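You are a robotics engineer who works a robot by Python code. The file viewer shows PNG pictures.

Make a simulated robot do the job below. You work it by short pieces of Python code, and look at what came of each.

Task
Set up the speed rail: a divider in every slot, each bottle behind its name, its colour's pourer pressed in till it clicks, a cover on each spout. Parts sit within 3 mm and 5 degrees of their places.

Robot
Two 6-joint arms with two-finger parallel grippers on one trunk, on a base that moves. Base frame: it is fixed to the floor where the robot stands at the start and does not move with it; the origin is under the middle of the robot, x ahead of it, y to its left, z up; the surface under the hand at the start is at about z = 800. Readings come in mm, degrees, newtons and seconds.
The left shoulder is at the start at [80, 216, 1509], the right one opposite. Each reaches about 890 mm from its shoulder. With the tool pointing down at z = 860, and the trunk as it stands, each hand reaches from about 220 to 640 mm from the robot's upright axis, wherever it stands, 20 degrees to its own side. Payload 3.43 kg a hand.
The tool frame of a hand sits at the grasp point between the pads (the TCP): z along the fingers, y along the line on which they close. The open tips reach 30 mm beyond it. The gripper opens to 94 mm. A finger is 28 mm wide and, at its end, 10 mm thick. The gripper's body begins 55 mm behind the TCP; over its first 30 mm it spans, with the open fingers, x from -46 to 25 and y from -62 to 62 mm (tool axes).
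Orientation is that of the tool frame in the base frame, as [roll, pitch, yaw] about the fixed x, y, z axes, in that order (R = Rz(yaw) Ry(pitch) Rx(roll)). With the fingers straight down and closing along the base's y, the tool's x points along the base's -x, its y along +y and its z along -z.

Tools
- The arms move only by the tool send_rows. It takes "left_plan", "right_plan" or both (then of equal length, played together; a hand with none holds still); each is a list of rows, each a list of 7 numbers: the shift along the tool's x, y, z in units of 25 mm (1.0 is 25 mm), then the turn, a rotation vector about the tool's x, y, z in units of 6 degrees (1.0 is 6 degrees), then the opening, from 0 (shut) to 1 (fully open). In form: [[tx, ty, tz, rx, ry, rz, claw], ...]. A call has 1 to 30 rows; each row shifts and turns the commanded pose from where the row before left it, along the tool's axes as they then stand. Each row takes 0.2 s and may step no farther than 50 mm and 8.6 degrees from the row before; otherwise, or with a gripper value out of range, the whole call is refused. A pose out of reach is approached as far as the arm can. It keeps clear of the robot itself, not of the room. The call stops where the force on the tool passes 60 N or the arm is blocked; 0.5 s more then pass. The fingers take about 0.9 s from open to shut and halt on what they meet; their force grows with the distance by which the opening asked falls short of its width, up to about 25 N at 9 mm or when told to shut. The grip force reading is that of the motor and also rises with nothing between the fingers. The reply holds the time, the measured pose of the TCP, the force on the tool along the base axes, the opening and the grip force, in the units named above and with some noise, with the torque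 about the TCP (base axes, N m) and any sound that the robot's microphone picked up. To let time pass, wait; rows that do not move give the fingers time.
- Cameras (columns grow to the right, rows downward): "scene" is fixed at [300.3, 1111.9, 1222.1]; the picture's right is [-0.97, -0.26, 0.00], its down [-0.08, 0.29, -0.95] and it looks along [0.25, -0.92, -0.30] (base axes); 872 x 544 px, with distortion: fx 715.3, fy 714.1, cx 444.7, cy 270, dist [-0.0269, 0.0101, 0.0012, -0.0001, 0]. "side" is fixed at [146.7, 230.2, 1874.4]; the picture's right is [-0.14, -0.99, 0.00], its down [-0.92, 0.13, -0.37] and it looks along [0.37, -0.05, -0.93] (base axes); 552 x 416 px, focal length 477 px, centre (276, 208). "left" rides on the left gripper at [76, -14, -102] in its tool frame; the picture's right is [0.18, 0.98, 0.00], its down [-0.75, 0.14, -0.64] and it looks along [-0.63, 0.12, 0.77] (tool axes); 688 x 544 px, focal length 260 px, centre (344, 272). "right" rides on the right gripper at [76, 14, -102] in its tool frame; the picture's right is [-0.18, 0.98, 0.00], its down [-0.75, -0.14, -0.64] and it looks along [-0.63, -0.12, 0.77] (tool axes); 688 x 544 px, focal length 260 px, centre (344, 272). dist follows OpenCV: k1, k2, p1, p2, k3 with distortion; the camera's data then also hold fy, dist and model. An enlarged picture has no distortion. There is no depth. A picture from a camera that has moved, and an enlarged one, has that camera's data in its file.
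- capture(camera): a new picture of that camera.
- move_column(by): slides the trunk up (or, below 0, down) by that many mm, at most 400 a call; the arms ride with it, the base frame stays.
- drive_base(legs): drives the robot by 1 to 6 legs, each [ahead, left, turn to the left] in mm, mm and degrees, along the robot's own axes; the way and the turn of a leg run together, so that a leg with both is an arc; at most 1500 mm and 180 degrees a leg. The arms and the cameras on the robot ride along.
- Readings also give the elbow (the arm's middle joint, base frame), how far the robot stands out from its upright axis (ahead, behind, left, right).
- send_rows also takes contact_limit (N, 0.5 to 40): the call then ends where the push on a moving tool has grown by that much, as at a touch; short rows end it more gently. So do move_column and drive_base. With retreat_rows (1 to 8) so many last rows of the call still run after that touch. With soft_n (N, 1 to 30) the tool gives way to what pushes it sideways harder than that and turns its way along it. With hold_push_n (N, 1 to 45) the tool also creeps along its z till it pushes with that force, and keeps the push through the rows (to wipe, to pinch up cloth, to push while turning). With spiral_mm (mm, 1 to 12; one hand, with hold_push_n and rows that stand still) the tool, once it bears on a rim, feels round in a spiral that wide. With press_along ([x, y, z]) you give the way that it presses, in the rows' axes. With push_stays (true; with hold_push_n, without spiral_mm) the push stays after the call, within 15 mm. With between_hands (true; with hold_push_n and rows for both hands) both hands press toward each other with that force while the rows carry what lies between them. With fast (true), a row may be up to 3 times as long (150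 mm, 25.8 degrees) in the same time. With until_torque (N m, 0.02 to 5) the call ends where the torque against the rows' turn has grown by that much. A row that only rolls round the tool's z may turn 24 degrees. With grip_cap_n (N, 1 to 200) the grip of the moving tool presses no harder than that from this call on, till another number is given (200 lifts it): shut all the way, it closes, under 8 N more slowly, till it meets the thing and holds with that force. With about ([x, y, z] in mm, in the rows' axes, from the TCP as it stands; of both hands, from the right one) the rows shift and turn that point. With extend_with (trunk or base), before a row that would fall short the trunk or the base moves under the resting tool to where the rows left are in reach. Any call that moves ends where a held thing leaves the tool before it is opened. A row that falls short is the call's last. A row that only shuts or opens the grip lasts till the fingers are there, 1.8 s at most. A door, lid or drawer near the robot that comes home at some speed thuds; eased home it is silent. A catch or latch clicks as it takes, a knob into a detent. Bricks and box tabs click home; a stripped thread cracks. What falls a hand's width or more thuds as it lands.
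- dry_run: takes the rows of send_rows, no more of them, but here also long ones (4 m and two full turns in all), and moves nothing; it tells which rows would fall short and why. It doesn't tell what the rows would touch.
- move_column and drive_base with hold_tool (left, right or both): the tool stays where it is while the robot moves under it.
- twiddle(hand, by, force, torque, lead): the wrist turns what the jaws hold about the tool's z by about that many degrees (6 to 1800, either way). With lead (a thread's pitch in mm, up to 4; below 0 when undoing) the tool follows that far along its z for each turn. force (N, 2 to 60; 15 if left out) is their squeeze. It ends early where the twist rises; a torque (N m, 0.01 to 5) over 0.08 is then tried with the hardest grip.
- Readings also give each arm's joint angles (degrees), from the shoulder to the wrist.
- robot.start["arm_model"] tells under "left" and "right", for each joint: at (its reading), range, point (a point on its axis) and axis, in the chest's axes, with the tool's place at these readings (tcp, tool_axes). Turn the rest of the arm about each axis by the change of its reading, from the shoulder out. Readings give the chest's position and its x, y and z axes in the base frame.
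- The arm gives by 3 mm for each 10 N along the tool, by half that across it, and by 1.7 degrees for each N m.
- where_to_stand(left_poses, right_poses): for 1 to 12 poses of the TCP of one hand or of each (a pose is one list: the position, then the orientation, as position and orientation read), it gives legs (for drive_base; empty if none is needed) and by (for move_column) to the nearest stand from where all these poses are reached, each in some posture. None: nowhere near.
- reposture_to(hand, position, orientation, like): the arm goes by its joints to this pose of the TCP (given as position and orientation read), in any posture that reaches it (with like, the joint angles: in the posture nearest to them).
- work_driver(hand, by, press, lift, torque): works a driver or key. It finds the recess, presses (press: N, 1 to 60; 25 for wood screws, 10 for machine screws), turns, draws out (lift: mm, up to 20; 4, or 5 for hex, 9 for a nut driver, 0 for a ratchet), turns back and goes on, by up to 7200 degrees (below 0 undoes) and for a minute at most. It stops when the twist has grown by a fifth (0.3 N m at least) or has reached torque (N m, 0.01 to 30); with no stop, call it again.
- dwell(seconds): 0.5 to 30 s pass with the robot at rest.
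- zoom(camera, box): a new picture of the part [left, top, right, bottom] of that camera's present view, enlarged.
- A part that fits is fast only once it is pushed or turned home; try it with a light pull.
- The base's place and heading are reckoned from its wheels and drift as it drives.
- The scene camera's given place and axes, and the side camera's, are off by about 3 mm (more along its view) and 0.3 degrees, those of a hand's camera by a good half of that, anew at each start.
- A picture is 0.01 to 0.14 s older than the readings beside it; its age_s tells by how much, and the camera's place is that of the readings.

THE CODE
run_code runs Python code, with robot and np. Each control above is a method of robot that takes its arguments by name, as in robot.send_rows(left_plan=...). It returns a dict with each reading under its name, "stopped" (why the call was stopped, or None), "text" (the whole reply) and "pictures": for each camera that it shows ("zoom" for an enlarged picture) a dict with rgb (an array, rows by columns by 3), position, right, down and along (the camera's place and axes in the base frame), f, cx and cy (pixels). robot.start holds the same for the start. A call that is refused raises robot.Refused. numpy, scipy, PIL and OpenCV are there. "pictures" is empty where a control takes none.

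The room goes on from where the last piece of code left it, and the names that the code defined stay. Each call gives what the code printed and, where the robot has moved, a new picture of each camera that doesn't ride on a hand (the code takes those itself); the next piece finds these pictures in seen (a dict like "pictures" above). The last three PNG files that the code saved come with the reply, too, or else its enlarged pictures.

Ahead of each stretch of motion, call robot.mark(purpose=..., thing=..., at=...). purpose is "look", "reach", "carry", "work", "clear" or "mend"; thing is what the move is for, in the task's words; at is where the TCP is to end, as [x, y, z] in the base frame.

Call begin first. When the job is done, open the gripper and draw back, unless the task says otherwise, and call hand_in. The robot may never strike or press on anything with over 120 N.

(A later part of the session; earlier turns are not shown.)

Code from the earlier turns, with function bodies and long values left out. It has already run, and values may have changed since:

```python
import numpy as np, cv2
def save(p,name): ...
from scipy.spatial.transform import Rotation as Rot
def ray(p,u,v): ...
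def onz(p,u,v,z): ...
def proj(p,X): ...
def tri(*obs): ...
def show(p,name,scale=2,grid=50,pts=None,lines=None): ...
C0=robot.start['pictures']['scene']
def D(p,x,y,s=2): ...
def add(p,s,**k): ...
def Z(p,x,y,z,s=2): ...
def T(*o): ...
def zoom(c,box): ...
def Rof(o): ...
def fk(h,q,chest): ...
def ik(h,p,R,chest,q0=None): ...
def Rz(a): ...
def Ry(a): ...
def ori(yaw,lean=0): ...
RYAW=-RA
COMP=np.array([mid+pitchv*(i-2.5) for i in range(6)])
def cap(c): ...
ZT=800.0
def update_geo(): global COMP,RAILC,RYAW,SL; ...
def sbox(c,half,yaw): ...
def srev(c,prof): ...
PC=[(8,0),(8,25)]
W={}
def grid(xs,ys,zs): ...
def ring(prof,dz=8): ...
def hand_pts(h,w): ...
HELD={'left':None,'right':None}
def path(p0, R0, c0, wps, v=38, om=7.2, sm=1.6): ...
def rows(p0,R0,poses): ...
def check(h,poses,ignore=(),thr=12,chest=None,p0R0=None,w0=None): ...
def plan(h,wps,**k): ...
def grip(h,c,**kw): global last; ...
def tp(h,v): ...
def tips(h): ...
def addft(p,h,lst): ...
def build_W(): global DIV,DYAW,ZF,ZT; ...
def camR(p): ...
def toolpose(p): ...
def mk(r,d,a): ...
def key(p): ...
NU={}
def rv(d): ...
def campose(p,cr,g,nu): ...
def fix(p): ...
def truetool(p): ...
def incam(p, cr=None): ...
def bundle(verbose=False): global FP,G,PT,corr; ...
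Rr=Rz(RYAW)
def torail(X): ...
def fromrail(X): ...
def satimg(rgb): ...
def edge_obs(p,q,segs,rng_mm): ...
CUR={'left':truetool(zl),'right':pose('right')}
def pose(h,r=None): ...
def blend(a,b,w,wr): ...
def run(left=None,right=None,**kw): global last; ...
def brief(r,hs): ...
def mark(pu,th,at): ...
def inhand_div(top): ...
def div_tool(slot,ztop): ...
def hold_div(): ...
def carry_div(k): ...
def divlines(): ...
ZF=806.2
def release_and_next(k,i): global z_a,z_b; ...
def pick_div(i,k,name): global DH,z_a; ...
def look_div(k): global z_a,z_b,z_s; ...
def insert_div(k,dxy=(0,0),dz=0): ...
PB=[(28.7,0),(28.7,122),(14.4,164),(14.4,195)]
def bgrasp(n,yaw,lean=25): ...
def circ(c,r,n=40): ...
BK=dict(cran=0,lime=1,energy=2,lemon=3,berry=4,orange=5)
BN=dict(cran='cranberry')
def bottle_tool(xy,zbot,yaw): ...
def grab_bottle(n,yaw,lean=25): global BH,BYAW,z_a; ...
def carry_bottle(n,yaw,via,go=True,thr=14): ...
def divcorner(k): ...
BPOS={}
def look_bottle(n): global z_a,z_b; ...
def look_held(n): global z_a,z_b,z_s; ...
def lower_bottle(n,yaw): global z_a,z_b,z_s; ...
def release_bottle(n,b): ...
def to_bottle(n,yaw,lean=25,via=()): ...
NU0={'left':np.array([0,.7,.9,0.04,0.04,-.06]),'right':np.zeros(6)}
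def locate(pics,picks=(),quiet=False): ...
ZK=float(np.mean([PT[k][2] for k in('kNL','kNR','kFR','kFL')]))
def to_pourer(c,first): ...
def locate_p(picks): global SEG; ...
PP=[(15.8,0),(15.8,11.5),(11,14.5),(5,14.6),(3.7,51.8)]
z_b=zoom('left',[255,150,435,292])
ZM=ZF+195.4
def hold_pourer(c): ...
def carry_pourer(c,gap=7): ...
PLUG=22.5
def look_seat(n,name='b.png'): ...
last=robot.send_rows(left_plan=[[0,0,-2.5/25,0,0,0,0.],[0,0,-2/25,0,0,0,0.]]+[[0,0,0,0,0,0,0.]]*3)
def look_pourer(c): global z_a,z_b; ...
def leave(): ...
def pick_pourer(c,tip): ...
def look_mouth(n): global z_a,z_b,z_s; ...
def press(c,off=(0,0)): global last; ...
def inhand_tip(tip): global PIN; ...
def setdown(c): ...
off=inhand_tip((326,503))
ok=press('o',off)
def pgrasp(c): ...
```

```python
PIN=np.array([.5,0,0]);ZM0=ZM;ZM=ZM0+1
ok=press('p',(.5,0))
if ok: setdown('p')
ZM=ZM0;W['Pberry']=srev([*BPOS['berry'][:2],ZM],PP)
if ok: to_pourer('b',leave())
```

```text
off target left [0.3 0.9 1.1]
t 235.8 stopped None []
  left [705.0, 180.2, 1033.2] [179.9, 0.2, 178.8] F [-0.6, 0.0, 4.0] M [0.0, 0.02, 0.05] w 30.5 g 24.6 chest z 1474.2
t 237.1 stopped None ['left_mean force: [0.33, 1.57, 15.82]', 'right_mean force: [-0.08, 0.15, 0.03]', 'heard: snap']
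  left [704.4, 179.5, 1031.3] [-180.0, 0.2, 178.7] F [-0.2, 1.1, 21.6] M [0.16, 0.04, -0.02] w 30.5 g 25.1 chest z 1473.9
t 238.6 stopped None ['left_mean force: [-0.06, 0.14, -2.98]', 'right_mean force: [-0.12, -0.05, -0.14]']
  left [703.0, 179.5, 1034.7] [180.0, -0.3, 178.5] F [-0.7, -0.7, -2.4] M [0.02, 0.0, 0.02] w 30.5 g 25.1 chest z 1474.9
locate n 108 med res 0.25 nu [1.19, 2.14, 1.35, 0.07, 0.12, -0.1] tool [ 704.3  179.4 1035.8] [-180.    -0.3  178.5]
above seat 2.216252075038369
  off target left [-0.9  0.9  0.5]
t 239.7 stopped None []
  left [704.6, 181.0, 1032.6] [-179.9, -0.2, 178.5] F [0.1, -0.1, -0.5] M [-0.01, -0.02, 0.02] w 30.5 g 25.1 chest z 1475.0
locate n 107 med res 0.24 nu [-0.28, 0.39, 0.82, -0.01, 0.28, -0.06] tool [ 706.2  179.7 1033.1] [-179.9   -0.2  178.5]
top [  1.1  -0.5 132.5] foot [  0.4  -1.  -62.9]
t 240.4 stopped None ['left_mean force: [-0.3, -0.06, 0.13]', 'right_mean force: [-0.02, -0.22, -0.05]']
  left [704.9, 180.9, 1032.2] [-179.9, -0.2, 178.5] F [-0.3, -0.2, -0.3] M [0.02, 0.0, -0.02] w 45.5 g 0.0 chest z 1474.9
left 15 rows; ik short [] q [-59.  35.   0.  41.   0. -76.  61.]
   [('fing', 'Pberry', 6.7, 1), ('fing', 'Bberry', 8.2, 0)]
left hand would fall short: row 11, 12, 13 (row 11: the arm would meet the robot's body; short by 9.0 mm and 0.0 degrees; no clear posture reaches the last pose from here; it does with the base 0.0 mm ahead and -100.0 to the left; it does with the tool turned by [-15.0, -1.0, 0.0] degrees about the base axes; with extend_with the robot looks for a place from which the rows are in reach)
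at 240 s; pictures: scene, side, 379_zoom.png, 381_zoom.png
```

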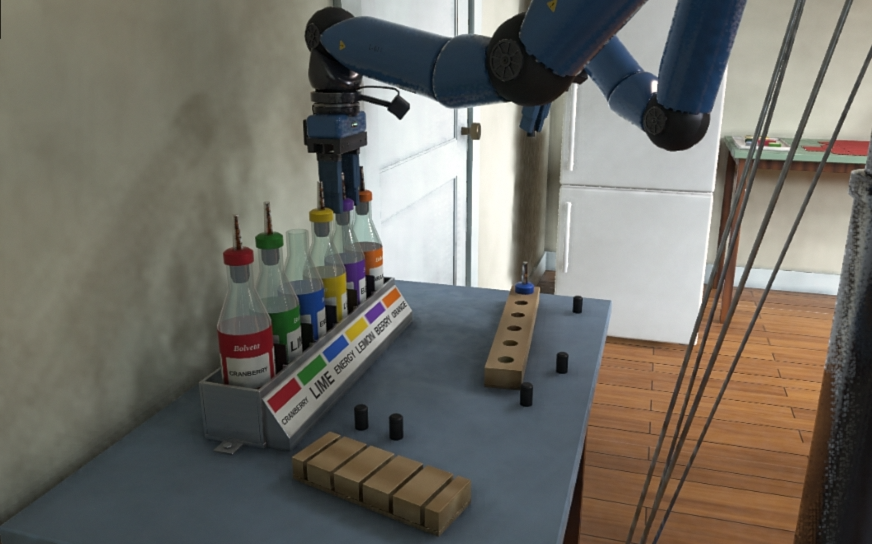

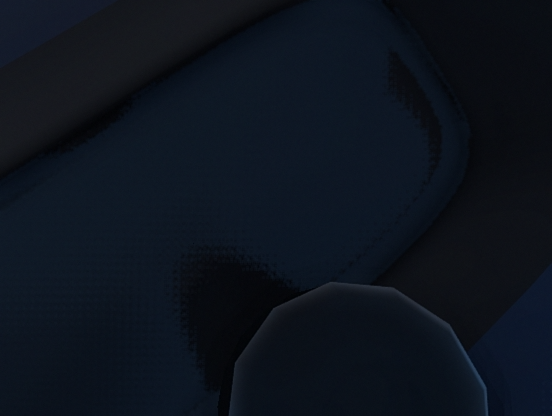

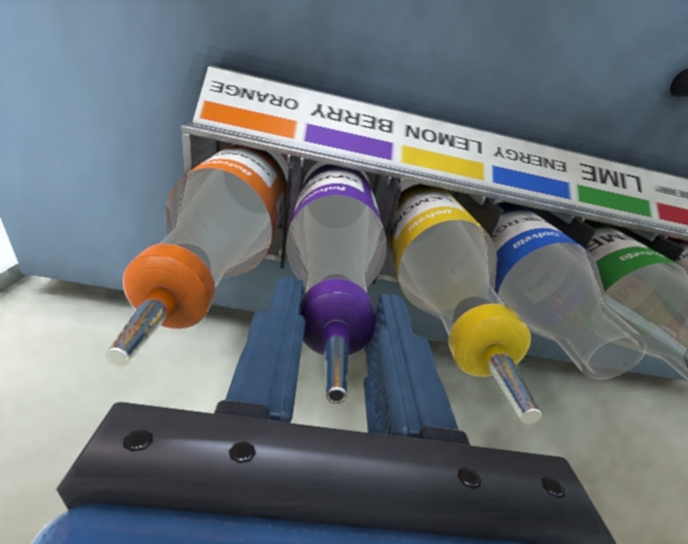

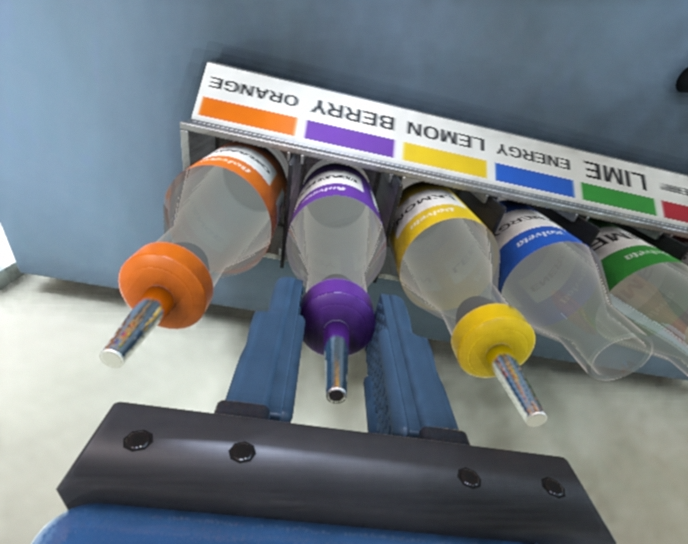

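```python
print(last['right_elbow'],last['right_joint angles'],last['left_joint angles'],last['chest position'])
g=pgrasp('b');p,R=pose('left')
def dry(h,wps):
    p,R=pose(h);return robot.dry_run(**{h+'_plan':rows(p,R,[(np.array(a,float),b,.48) for a,b in wps])})['text']
for yaw in(2,-30,-60,30):
    for dz in(60,0):
        print(yaw,dz,dry('left',[(p+[-45,0,7],R),([560,50,1000],ori(yaw)),(g+[0,0,dz],ori(yaw))])[:330])
print(robot.where_to_stand(left_poses=[[*map(float,g),180,0,180],[*map(float,g+[0,0,50]),180,0,180]])['text'])
```

```text
[250.8, -57.9, 1118.4] [43.4, 6.4, 0.0, 123.2, 2.9, -110.5, -6.9] [-25.9, 37.6, 0.0, 63.9, 0.1, -101.5, 24.5] [112.8, 213.3, 1474.9]
2 60 left hand would fall short: row 3 (row 3: the arm would meet the robot's body; short by 22.0 mm and 0.0 degrees; no clear posture reaches the last pose from here; it does with the base -71.0 mm ahead and -71.0 to the left; it does with the tool turned by [-15.0, -1.0, 0.0] degrees about the base axes; with extend_with the robot 
2 0 left hand would fall short: row 3 (row 3: the arm would meet the robot's body; short by 28.0 mm and 0.0 degrees; no clear posture reaches the last pose from here; it does with the base 0.0 mm ahead and -100.0 to the left; it does with the tool turned by [-30.0, -1.0, 0.0] degrees about the base axes; with extend_with the robot l
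-30 60 left hand would fall short: row 3 (row 3: the arm would meet the robot's body; short by 22.0 mm and 0.0 degrees; no clear posture reaches the last pose from here; it does with the base -71.0 mm ahead and -71.0 to the left; it does with the tool turned by [-13.0, 7.0, 0.0] degrees about the base axes; with extend_with the robot l
-30 0 left hand would fall short: row 3 (row 3: the arm would meet the robot's body; short by 28.0 mm and 0.0 degrees; no clear posture reaches the last pose from here; it does with the base 0.0 mm ahead and -100.0 to the left; it does with the tool turned by [-29.0, -8.0, 0.0] degrees about the base axes; with extend_with the robot l
-60 60 left hand would fall short: row 3 (row 3: the arm would meet the robot's body; short by 23.0 mm and 0.0 degrees; no clear posture reaches the last pose from here; it does with the base -71.0 mm ahead and -71.0 to the left; it does with the tool turned by [-14.0, 4.0, 0.0] degrees about the base axes; with extend_with the robot l
-60 0 left hand would fall short: row 3 (row 3: the arm would meet the robot's body; short by 29.0 mm and 0.0 degrees; no clear posture reaches the last pose from here; it does with the base 0.0 mm ahead and -100.0 to the left; with extend_with the robot looks for a place from which the rows are in reach)
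30 60 left hand would fall short: row 3 (row 3: the arm would meet the robot's body; short by 22.0 mm and 0.0 degrees; no clear posture reaches the last pose from here; it does with the base -71.0 mm ahead and -71.0 to the left; it does with the tool turned by [-14.0, 4.0, 0.0] degrees about the base axes; with extend_with the robot l
30 0 left hand would fall short: row 3 (row 3: the arm would meet the robot's body; short by 28.0 mm and 0.0 degrees; no clear posture reaches the last pose from here; it does with the base 0.0 mm ahead and -100.0 to the left; with extend_with the robot looks for a place from which the rows are in reach)
legs: [[0.0, 0.0, -30.0]]
by: -100.0
at 240 s; pictures: scene, side
```

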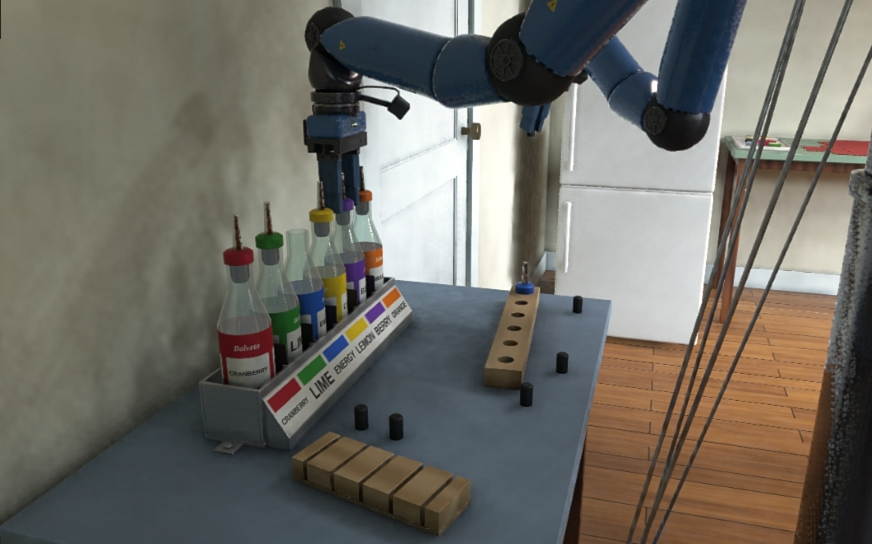

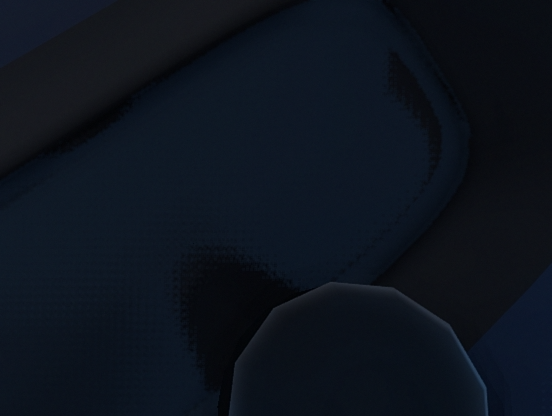

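```python
p,R=pose('left')
for yaw,lean in((-90,10),(-90,13),(-90,16),(-105,10),(-105,13),(-120,8),(-120,11),(-70,16)):
    Rg=ori(yaw,lean);gg=np.array([*PT['sb'][:2],ZK+6.5])-Rg@[4,0,26.5]
    out=[dry('left',[(p+[-45,0,7],R),([560,50,1000],Rg),(gg+[0,0,dz],Rg)]) for dz in(60,0)]
    print(yaw,lean,np.round(gg,1),[o[:16] if 'every' in o else o[o.find('short by'):][:22] for o in out],np.round(ik('left',gg,Rg,np.array(last['chest position']),last['left_joint angles'])[0]))
```

```text
-90 10 [471.7 -29.6 860.7] ['every row is in ', 'every row is in '] [-57.  29.   0.  47.   6. -68. -35.]
-90 13 [471.7 -28.2 860.6] ['every row is in ', 'every row is in '] [-56.  27.   0.  50.   8. -66. -37.]
-90 16 [471.7 -26.8 860.5] ['every row is in ', 'every row is in '] [-55.  25.   0.  53.  10. -65. -38.]
-105 10 [471.9 -29.7 860.7] ['every row is in ', 'every row is in '] [-56.  31.   0.  44.   8. -68. -52.]
-105 13 [472.2 -28.3 860.6] ['every row is in ', 'every row is in '] [-55.  29.   0.  47.  11. -68. -54.]
-120 8 [471.6 -30.5 860.7] ['every row is in ', 'every row is in '] [-56.  34.   0.  39.   8. -69. -67.]
-120 11 [472.3 -29.3 860.7] ['every row is in ', 'every row is in '] [-55.  32.   0.  41.  11. -69. -69.]
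-70 16 [470.5 -27.  860.5] ['short by 6.0 mm and 0.', 'short by 7.0 mm and 0.'] [-57.  23.   0.  56.   4. -63. -14.]
at 240 s; pictures: scene, side
```

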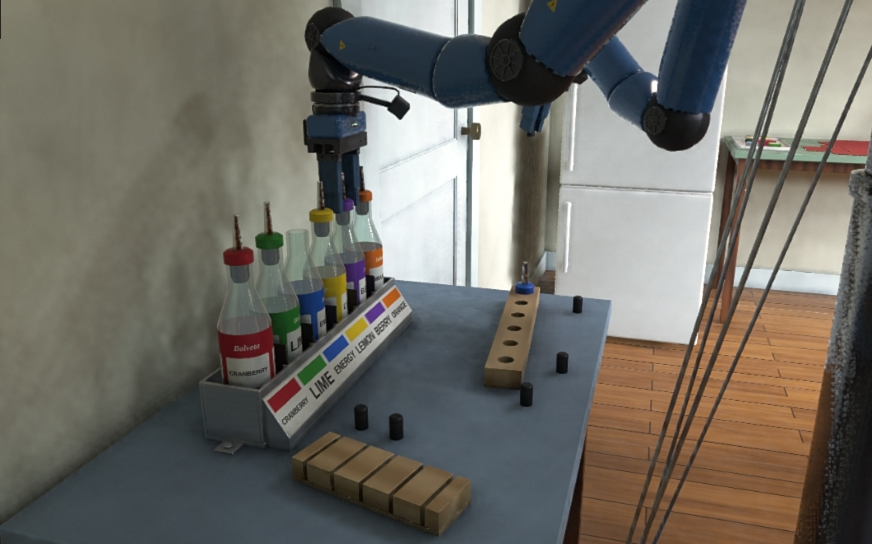

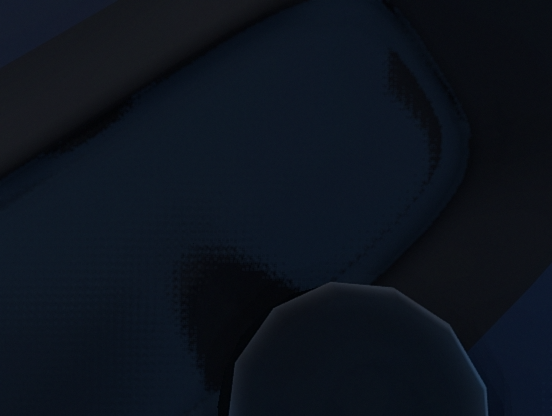

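```python
YB=-98;Rg=ori(YB,11);x=PT['sb'];g=np.r_[x[:2]-(Rg@[4,0,26])[:2],ZK+33.4]
p,R=pose('left')
ps=plan('left',leave()+[([560,70,1000],ori(-55,7),.48),(g+[4,6,80],Rg,.48),(g+[0,0,58],Rg,.48,22),(g+[0,0,22],Rg,.48,20)])
b=check('left',ps,thr=12);d=robot.dry_run(left_plan=rows(*pose('left'),ps));print(d['text'])
if min(v[0] for v in b.values())>3.5 and 'every row' in d['text']:
    mark('reach','blue pourer',g);run(left=ps);look_pourer('b');show(fix(z_b),'a.png',1.5,pts=[x,PT['kNR'],PT['kFR']],lines=[circ([*x[:2],ZK+11.5],15.7),circ([*x[:2],ZK],15.7)])
```

```text
left 20 rows; ik short [] q [-56.  27.   0.  54.   8. -73. -44.]
   [('fing', 'Pberry', 6.6, 1), ('fing', 'Bberry', 8.2, 0)]
every row is in reach
  off target left [-0.9 -2.2 -0.6]
t 244.9 stopped None []
  left [471.0, -31.5, 882.2] [179.9, 10.9, 82.3] F [0.0, -0.4, 0.1] M [0.02, 0.01, 0.0] w 45.5 g 0.0 chest z 1474.9
tip predicted [[340.7 476.1]]
at 245 s; pictures: scene, side, a.png
```

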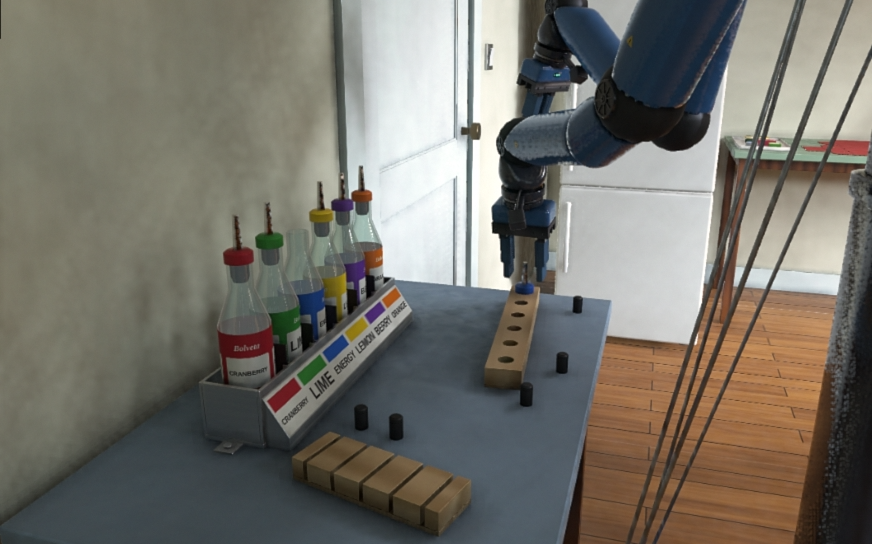

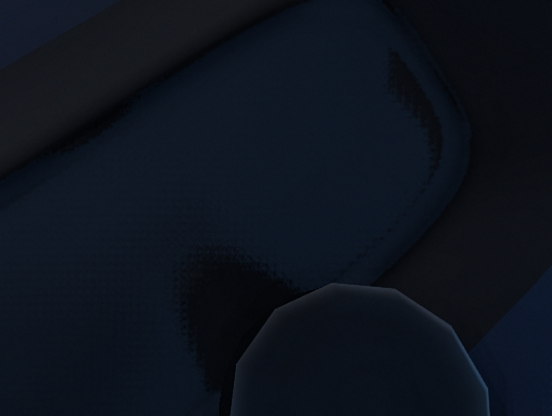

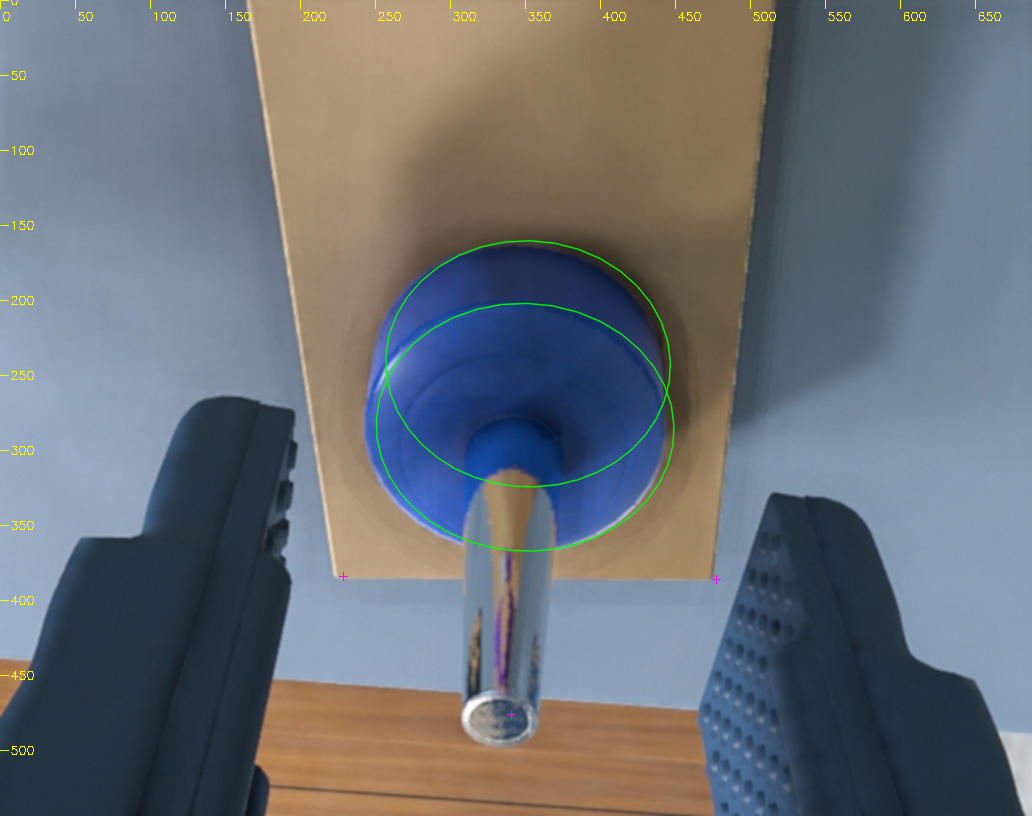

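```python
CUR['left']=locate_p([(D(z_b,500,718,1.5),PT['sb']),(D(z_b,334,577,1.5),PT['kNR']),(D(z_b,712,580,1.5),PT['kFR'])])
mark('reach','blue pourer',g);run(left=plan('left',[(g,Rg,.48,9)],sm=1.2))
z_b=zoom('left',[255,150,435,292]);CUR['left']=blend(CUR['left'],locate_p([(D(z_b,*proj(fix(z_b),x)[0],1),x)]),.15,.5)
grip('left',0.0);assert 29<last['left_width']<33
p,R=pose('left');t=R.T@(np.r_[x[:2],ZK]-p);t[1]=0;up=R.T@[0,0,1.];ln=np.degrees(np.arctan2(-up[0],-up[2]));PH=(t,ln);print(PH)
del W['sb'];HELD['left']=t+ring([(10,-PLUG),(10.9,-.1)]+PP,6)@ori(0,ln)
def ptool(X,yaw):
    R=ori(yaw,PH[1]);return np.array(X,float)-R@PH[0],R
m=np.r_[BPOS['energy'][:2],ZM];e,Re=ptool(m+[0,0,PLUG+7],RYAW)
ps=plan('left',[(p+[0,0,48],R,0,18),(*ptool([545,170,950],-50),0),(*ptool([630,305,1020],-4),0),(e+[-25,0,7],Re,0),(e+[0,0,5],Re,0,20),(e,Re,0,8)],sm=1.6)
b=check('left',ps,thr=12);d=robot.dry_run(left_plan=rows(*pose('left'),ps));print(d['text'])
if min(v[0] for a,v in b.items() if a[1] not in('prack','table'))>5 and 'every row' in d['text']:
    mark('carry','blue pourer',ptool(m,RYAW)[0]);run(left=ps)
    z_a=zoom('left',[100,0,600,200]);CUR['left']=locate([z_a]);p,R=pose('left');c0=p+R@PH[0];ax=R@ori(0,PH[1]).T@[0,0,1.]
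    z_b=zoom('left',[265,140,435,310]);print('plug - mouth',c0-ax*22-m,'tilt',np.degrees(ax[:2]),'tip predicted',proj(fix(z_b),c0+ax*51.8))
    show(fix(z_b),'a.png',1.5,lines=[circ(m,14.4),circ(c0,15.7)],pts=[c0+ax*51.8])
    u=proj(fix(C0),m+[0,0,20])[0];z_s=zoom('scene',[u[0]-72,u[1]-45,u[0]+72,u[1]+45]);show(fix(z_s),'b.png',1,lines=[circ(m,14.4),circ(c0-ax*22.5,8),circ(c0,15.7)])
```

```text
locate n 6 med res 0.2 nu [-0.06, 0.45, -0.14, 0.02, 0.06, -0.07] tool [472.8 -30.9 882.3] [179.9  11.   82.3]
  off target left [-1.1  0.1 -1.2]
t 246.1 stopped None []
  left [470.8, -29.2, 859.6] [179.9, 10.9, 81.9] F [0.9, -0.4, -1.2] M [0.0, -0.01, 0.0] w 45.5 g 0.1 chest z 1475.0
locate n 2 med res 0.03 nu [-0.03, 0.88, 0.62, 0.04, 0.04, -0.06] tool [470.3 -27.3 860.2] [179.9  10.9  81.8]
t 247.1 stopped None ['left_mean force: [0.0, 0.3, 0.11]', 'right_mean force: [0.12, 0.2, 0.03]']
  left [470.7, -28.7, 859.8] [-180.0, 10.9, 81.9] F [-0.1, 0.7, 0.3] M [0.02, 0.0, 0.0] w 30.2 g 25.6 chest z 1474.9
(array([ 5. ,  0. , 32.7]), np.float64(10.95819623884147))
left 21 rows; ik short [] q [ -13.   25.    0.   91.   -2. -105.   11.]
   [('held', 'prack', -12.8, 0), ('fing', 'prack', 4.3, 0), ('held', 'table', 6.1, 0), ('held', 'Benergy', 7.4, 20)]
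every row is in reach
  off target left [0.1 1.4 0.1]
t 251.8 stopped None []
  left [706.6, 317.3, 1064.3] [-180.0, 11.0, 178.6] F [0.3, 0.2, 0.0] M [-0.01, 0.03, 0.03] w 30.2 g 25.0 chest z 1475.0
locate n 92 med res 0.19 nu [-0.16, 0.87, 1.82, 0.14, 0.21, -0.05] tool [ 707.1  316.8 1065. ] [179.9  10.9 178.5]
plug - mouth [0.5 1.  8.3] tilt [ 0.  -0.1] tip predicted [[319.2 488.5]]
at 252 s; pictures: scene, side, a.png, b.png
```

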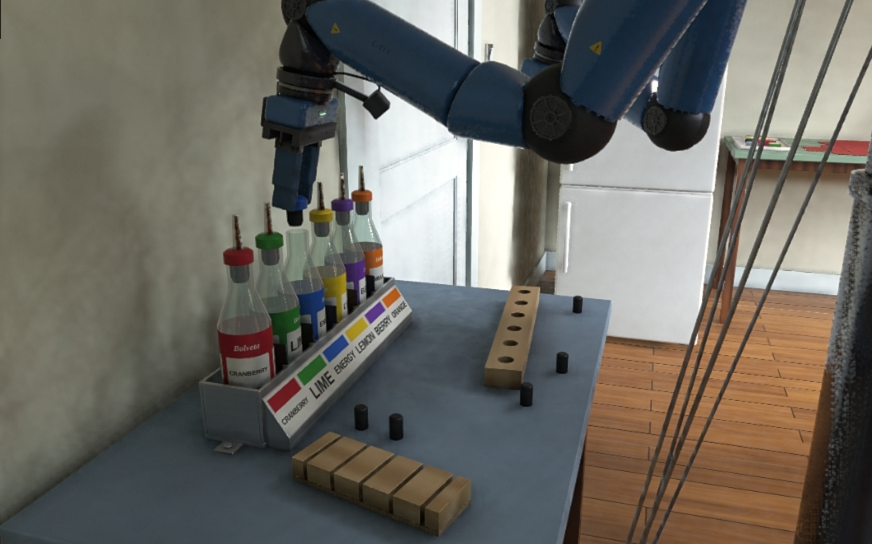

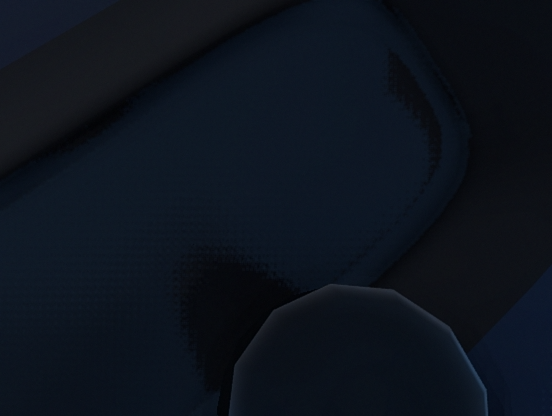

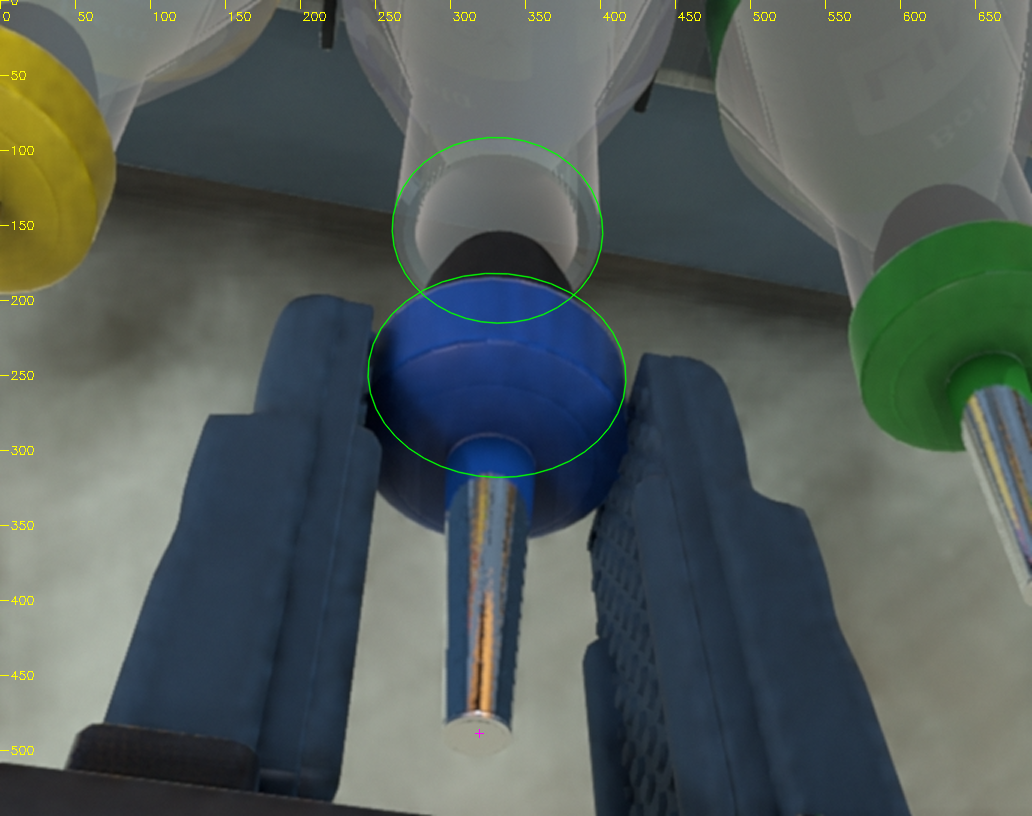

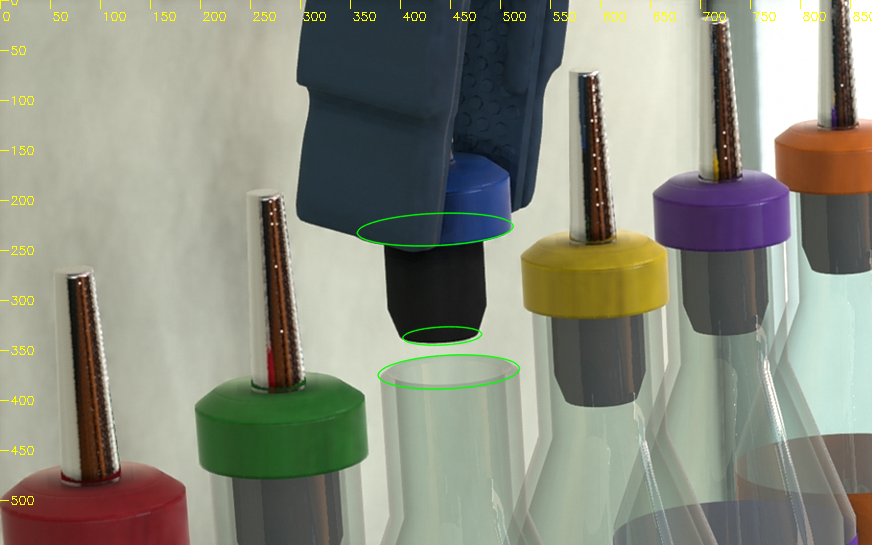

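```python
e,Re=ptool(m+[-.3,0,0],RYAW);p,R=pose('left');mark('work','press the blue pourer into the energy bottle',e)
run(left=plan('left',[(np.r_[e[:2],p[2]-5],Re,0,5),(e-[0,0,1.5],Re,0,5)],sm=1),contact_limit=8);heard='snap' in last['text']
dn=Re.T@[0,0,-1.];ok=False
if last['left_position'][2]<e[2]+3.5:
    last=robot.send_rows(left_plan=[[0,0,0,0,0,0,0.]]*6,hold_push_n=20,press_along=[float(a) for a in dn]);brief(last,['left']);heard|='snap' in last['text']
    if heard:
        up=last['left_ft_force'][2]*.4+.15*18.5+3.2;mark('work','light pull on the blue pourer',e+[0,0,2])
        last=robot.send_rows(left_plan=[[*map(float,-dn*up*f/25),0,0,0,0.] for f in(.35,.3,.2,.15)]+[[0,0,0,0,0,0,0.]]*3);brief(last,['left'])
        ok=last['left_mean force'][2]<-1.7
z_a=zoom('left',[100,0,600,200]);CUR['left']=locate([z_a]);p,R=pose('left');c0=p+R@PH[0];ax=R@ori(0,PH[1]).T@[0,0,1.]
print(ok,'collar',(c0-COMP[2])@Rr,c0[2]-ZM,'foot',(c0-ax*195-COMP[2])@Rr)
z_s=zoom('scene',[215,175,400,330]);show(fix(z_s),'b.png',1.25,lines=[circ([*COMP[2][:2],ZF+122+2],28.7),circ([*COMP[2][:2],ZM+2],15.7)])
```

```text
off target left [-1.  -0.6  0.6]
t 253.7 stopped None []
  left [705.2, 315.3, 1033.8] [-180.0, 11.1, 178.6] F [0.1, 0.8, 3.7] M [0.03, 0.0, -0.01] w 30.2 g 25.1 chest z 1475.5
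t 255.0 stopped None ['left_mean force: [-0.72, 1.64, 16.23]', 'right_mean force: [0.08, 0.03, -0.15]', 'heard: snap']
  left [705.1, 315.9, 1033.5] [180.0, 11.6, 178.6] F [-1.3, 1.4, 20.1] M [0.02, 0.07, -0.02] w 30.2 g 25.6 chest z 1475.6
t 256.5 stopped None ['left_mean force: [0.24, -0.08, -2.52]', 'right_mean force: [-0.26, 0.38, -0.1]']
  left [705.9, 316.7, 1035.0] [-179.9, 11.0, 178.6] F [0.5, 0.0, -2.6] M [-0.01, -0.02, -0.01] w 30.2 g 25.3 chest z 1473.9
locate n 101 med res 0.18 nu [-0.5, -0.43, 0.87, -0.01, 0.23, -0.0] tool [ 706.5  315.8 1036.6] [180.   10.9 178.5]
True collar [ -0.1  -0.3 133.9] 1.9385206821815473 foot [ -0.2  -0.2 -61.1]
at 257 s; pictures: scene, side, b.png
```

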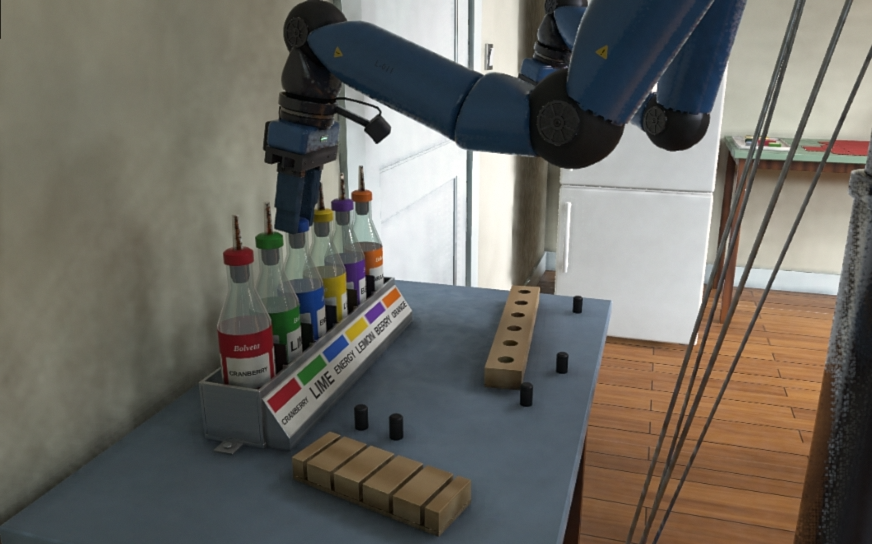

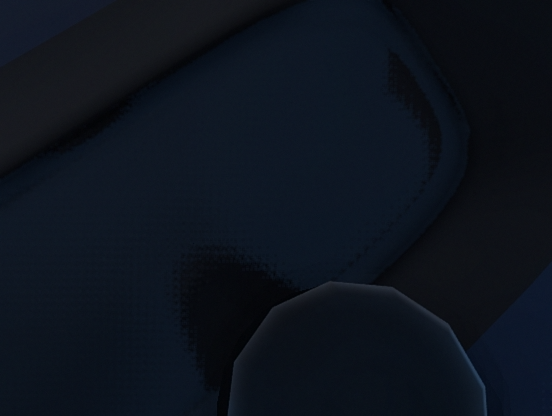

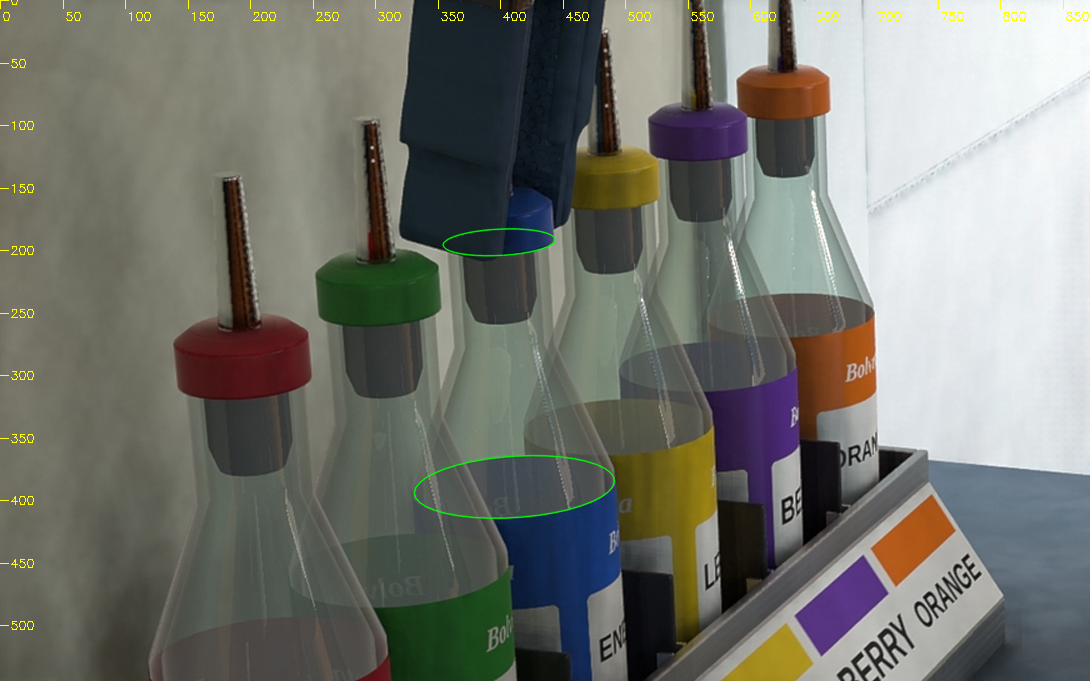

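```python
p,R=pose('left');e=p+[0,.2,-3.4];mark('work','set the energy bottle back down',e)
run(left=plan('left',[(e,R,0,2.2)],sm=.6))
BPOS['energy']=np.r_[COMP[2][:2],ZF];W['Benergy']=srev(BPOS['energy'],PB);W['Penergy']=srev([*BPOS['energy'][:2],ZM],PP)
mark('clear','blue pourer',p+[-45,0,8]);grip('left',.48);HELD['left']=None
z_row=zoom('left',[60,0,688,330]);locate([z_row]);z_row2=zoom('left',[40,180,660,420])
def cgrasp(c,yaw,lean=12):
    R=ori(yaw,lean);return np.r_[PT[c][:2],ZT+17.5]-R[:,2]*21,R
def look_cover(h,c):
    global z_b
    z_b=zoom(h,[265,140,425,267]);x=PT[c]
    t,R=toolpose(z_b);est=blend(CUR[h],(t+(NU0[h][:3]*.6),R),.4,.5);CUR[h]=est;NU[key(z_b)]=np.r_[est[0]-t,np.degrees(Rot.from_matrix(est[1]@R.T).as_rotvec())]
    show(fix(z_b),'a.png',1,pts=[x],lines=[circ([*x[:2],ZT],8),circ(x,6)]);print('top predicted',proj(fix(z_b),x))
def to_cover(h,c,yaw,first,mid=None,lean=12):
    g,Rg=cgrasp(c,yaw,lean)
    ps=plan(h,first+([(mid,Rg,.36)] if mid is not None else [])+[(g+[0,0,70],Rg,.36),(g+[0,0,30],Rg,.36,22)])
    b=check(h,ps,thr=12);d=robot.dry_run(**{h+'_plan':rows(*pose(h),ps)});print(d['text'])
    if min(v[0] for v in b.values())>4 and 'every row' in d['text']:
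        mark('reach','cover',g);run(**{h:ps});look_cover(h,c)
to_cover('left','c5',0,leave(),mid=[612,385,985])
show(fix(z_row2),'b.png',1.5,pts=[[*BPOS[n][:2],ZM+51.5] for n in BPOS])
z_tips=zoom('scene',[215,150,385,257]);show(fix(z_tips),'c.png',1.5,pts=[[*BPOS[n][:2],ZM+51.5] for n in BPOS])
```

```text
off target left [-0.6 -0.1  0.6]
t 257.4 stopped None []
  left [705.9, 315.9, 1033.8] [-179.9, 11.0, 178.6] F [0.1, 0.6, -1.2] M [0.03, 0.02, 0.0] w 30.2 g 25.0 chest z 1474.0
t 258.1 stopped None ['left_mean force: [-0.17, 0.44, -0.12]', 'right_mean force: [-0.06, -0.05, -0.22]']
  left [705.7, 315.5, 1033.5] [-179.9, 11.0, 178.6] F [0.3, 0.2, 0.7] M [-0.01, -0.02, 0.0] w 45.3 g 0.1 chest z 1473.9
locate n 101 med res 0.26 nu [-0.02, 1.56, 2.22, 0.06, 0.35, -0.01] tool [ 706.7  315.3 1034.5] [179.9  10.7 178.5]
left 11 rows; ik short [] q [ -2.  -1.   0.  90.  -0. -77.   2.]
   [('fing', 'Penergy', 6.3, 1), ('fing', 'Benergy', 8.7, 0)]
every row is in reach
  off target left [-0.9 -1.   0. ]
t 260.7 stopped None []
  left [584.3, 417.2, 868.8] [-180.0, 12.1, -179.9] F [0.0, 0.1, 0.1] M [0.01, 0.01, 0.01] w 34.2 g 0.0 chest z 1474.0
top predicted [[350.4 311.1]]
at 261 s; pictures: scene, side, a.png, b.png, c.png
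```

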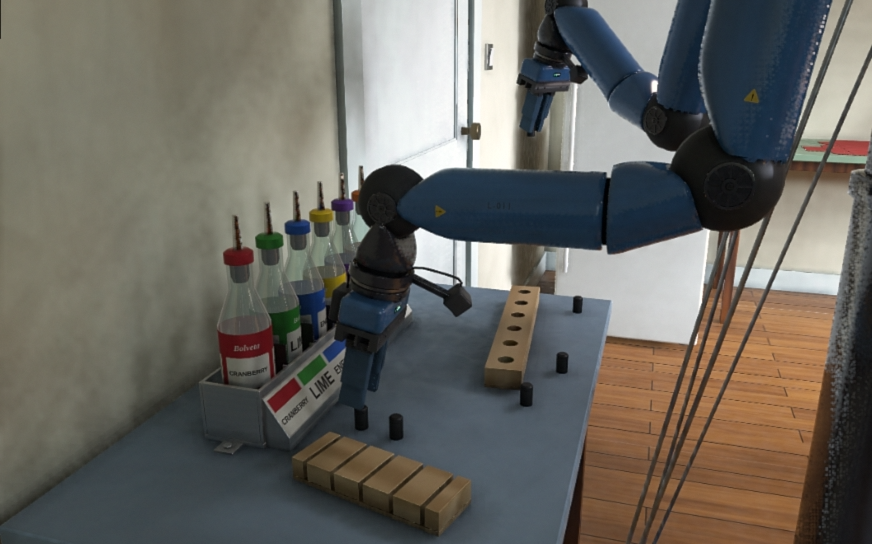

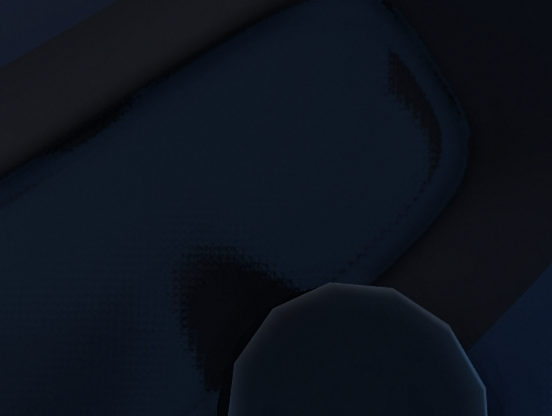

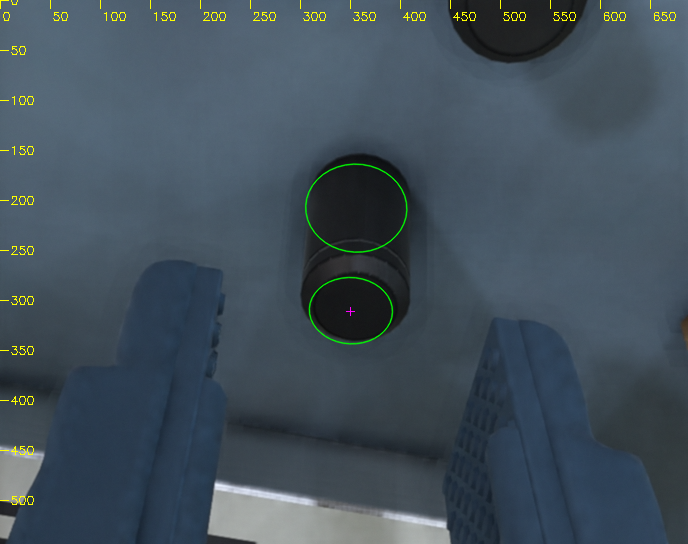

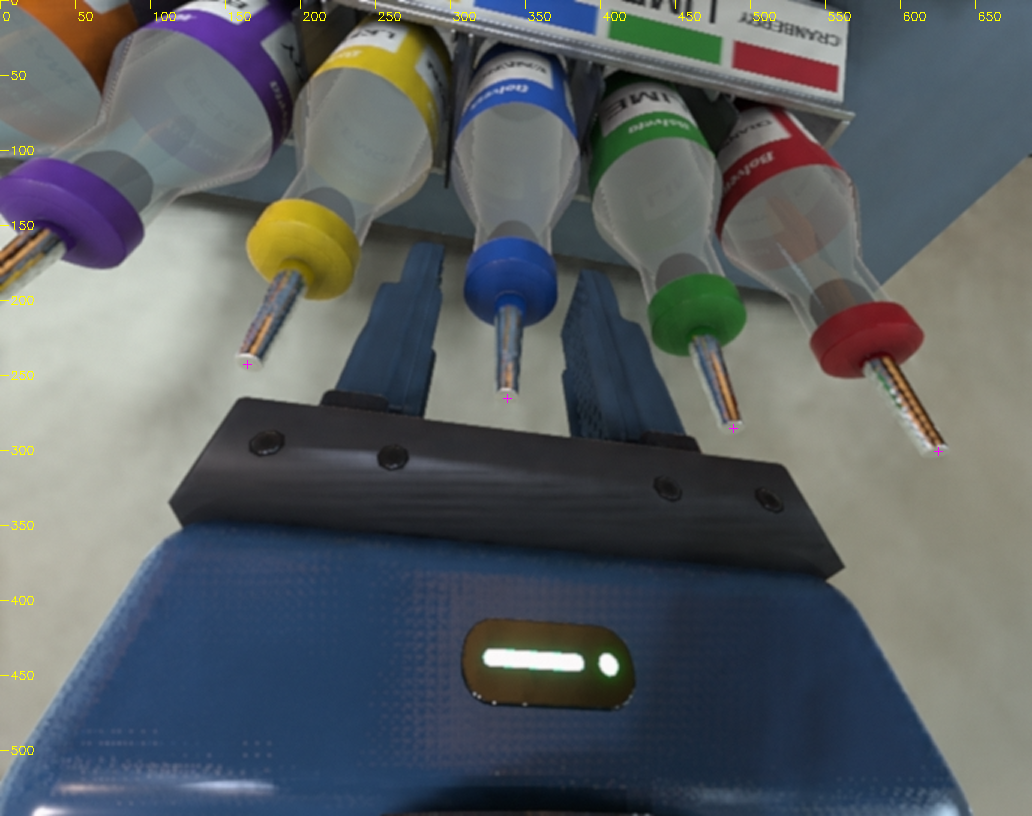

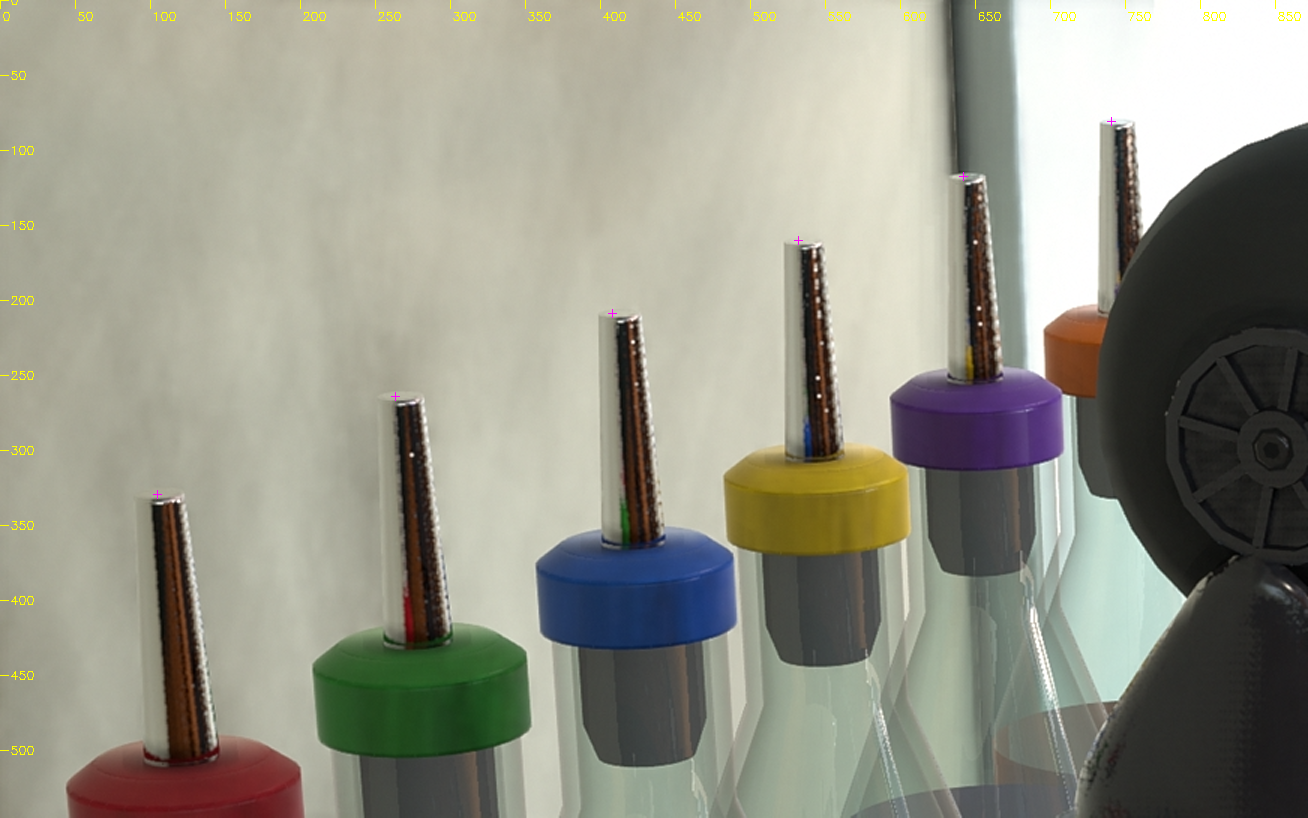

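```python
ts=dict(cran=(160,495),lime=(402,397),energy=(620,316),lemon=(804,243),berry=(967,177),orange=(1117,122));th=dict(lemon=(250,359),energy=(508,391),lime=(734,425),cran=(940,448))
TIP={}
for n in th:
    X,e=T(D(z_tips,*ts[n],1.5),D(z_row2,*th[n],1.5));TIP[n]=X;print(n,X,e,(X-COMP[BK[n]])@Rr)
ZS=np.mean([TIP[n][2] for n in th])
for n in('berry','orange'):
    o,d=ray(fix(z_tips),*D(z_tips,*ts[n],1.5)[1:]);TIP[n]=o+d*(BPOS[n][1]-o[1])/d[1];print(n,TIP[n],(TIP[n]-COMP[BK[n]])@Rr)
CH={}
def ctool(h,X,yaw):
    t,ln=CH[h];R=ori(yaw,ln);return np.array(X,float)-R@t,R
def pick_cover(h,c,yaw,top,lean=12):
    CUR[h]=blend(CUR[h],locate_p([(D(z_b,*top,1),PT[c])]),.8,.3);g,Rg=cgrasp(c,yaw,lean)
    mark('reach','cover',g);run(**{h:plan(h,[(g,Rg,.36,11)],sm=1.2)});grip(h,0.0);assert 13<last[h+'_width']<17.5
    p,R=pose(h);t=R.T@(np.r_[PT[c][:2],ZT]-p);t[1]=0;up=R.T@[0,0,1.];ln=np.degrees(np.arctan2(-up[0],-up[2]));CH[h]=(t,ln);print(CH[h])
    del W[c];HELD[h]=t+ring(PC,6)@ori(0,ln)
def carry_cover(h,n,yaw,first,gap=5):
    e,Re=ctool(h,TIP[n]+[0,0,gap],yaw);dirv=np.array([np.cos(np.radians(yaw)),np.sin(np.radians(yaw)),0])
    ps=plan(h,first+[(e-dirv*40+[0,0,8],Re,0),(e+[0,0,7],Re,0,22),(e,Re,0,8)],sm=1.6)
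    b=check(h,ps,thr=12);d=robot.dry_run(**{h+'_plan':rows(*pose(h),ps)});print(d['text'])
    if min(v[0] for a,v in b.items() if a[1]!='table')>3.5 and 'every row' in d['text']:
        mark('carry','cover onto the '+BN.get(n,n)+' spout',ctool(h,TIP[n]-[0,0,22],yaw)[0]);run(**{h:ps});look_spout(h,n)
def look_spout(h,n):
    global z_a,z_b,z_s
    z_a=zoom(h,[100,0,600,200]);CUR[h]=locate([z_a]);p,R=pose(h);t,ln=CH[h];c0=p+R@t;ax=R@ori(0,ln).T@[0,0,1.]
    z_b=zoom(h,[290,150,405,241]);q=fix(z_b)
    print('cover foot - tip',c0-TIP[n],'tilt',np.degrees(ax[:2]),'hand: spout',proj(q,TIP[n]),'cover top',proj(q,c0+ax*25))
    show(q,'a.png',1,lines=[circ(TIP[n],3.7),circ(c0,8),circ(c0+ax*25,6)])
    u=proj(fix(C0),TIP[n]+[0,0,6])[0];z_s=zoom('scene',[u[0]-72,u[1]-45,u[0]+72,u[1]+45]);q=dict(fix(z_s));q['rgb']=q['rgb'][150:390,300:572];q['cx']-=300;q['cy']-=150
    show(q,'b.png',2,lines=[circ(TIP[n],3.7),circ(c0,8)])
pick_cover('left','c5',0,(353,306))
p,R=pose('left');carry_cover('left','cran',0,[(p+[0,0,40],R,0,25),([620,440,1020],R,0)])
```

```text
lemon [ 704.8  249.1 1052.8] [0.1, 0.1] [ -1.4   0.9 183.2]
energy [ 706.2  316.2 1052.4] [0.3, 0.3] [ -1.6   0.1 182.8]
lime [ 708.6  383.8 1052.9] [0.1, 0.1] [ -0.9  -0.2 183.3]
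cran [ 708.6  452.  1052.7] [0.3, 0.3] [ -2.6   0.  183.1]
berry [ 704.2  179.3 1053. ] [ -0.2  -0.9 183.4]
orange [ 701.3  111.9 1053. ] [ -1.5  -0.4 183.4]
locate n 2 med res 0.06 nu [0.22, 0.05, 1.0, 0.03, 0.04, -0.06] tool [585.4 417.4 869.3] [ 180.    12.  -179.9]
  off target left [-1.6 -0.3 -0.9]
t 261.8 stopped None []
  left [583.6, 417.9, 837.9] [-180.0, 12.1, -179.9] F [-0.4, -0.6, 0.4] M [-0.02, 0.0, 0.0] w 34.2 g 0.1 chest z 1473.9
t 262.8 stopped None ['left_mean force: [0.44, 0.15, -0.01]', 'right_mean force: [0.17, -0.1, -0.02]']
  left [584.1, 417.4, 840.0] [-180.0, 12.2, -179.9] F [0.4, -0.4, -0.9] M [-0.01, -0.05, -0.03] w 14.6 g 24.8 chest z 1473.9
(array([ 3.3,  0. , 38. ]), np.float64(12.019999997563058))
left 13 rows; ik short [] q [   3.   24.    0.   99.    1. -110.   -3.]
   [('held', 'table', 2.5, 0), ('held', 'Pcran', 5.5, 12), ('fing', 'table', 8.1, 0)]
every row is in reach
  off target left [-1.3  0.1 -0.5]
t 265.8 stopped None []
  left [702.6, 452.1, 1095.1] [-180.0, 12.2, -179.9] F [0.6, 0.0, -0.6] M [0.01, -0.04, -0.01] w 14.6 g 25.2 chest z 1475.3
locate n 50 med res 0.2 nu [-0.3, 1.08, 1.67, 0.04, 0.15, -0.01] tool [ 702.6  452.  1097. ] [ 179.9   12.  -179.9]
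cover foot - tip [-1.3  0.1  6.5] tilt [-0.  -0.1] hand: spout [[329.4 375.1]] cover top [[320.5 586.3]]
at 266 s; pictures: scene, side, a.png, b.png
```

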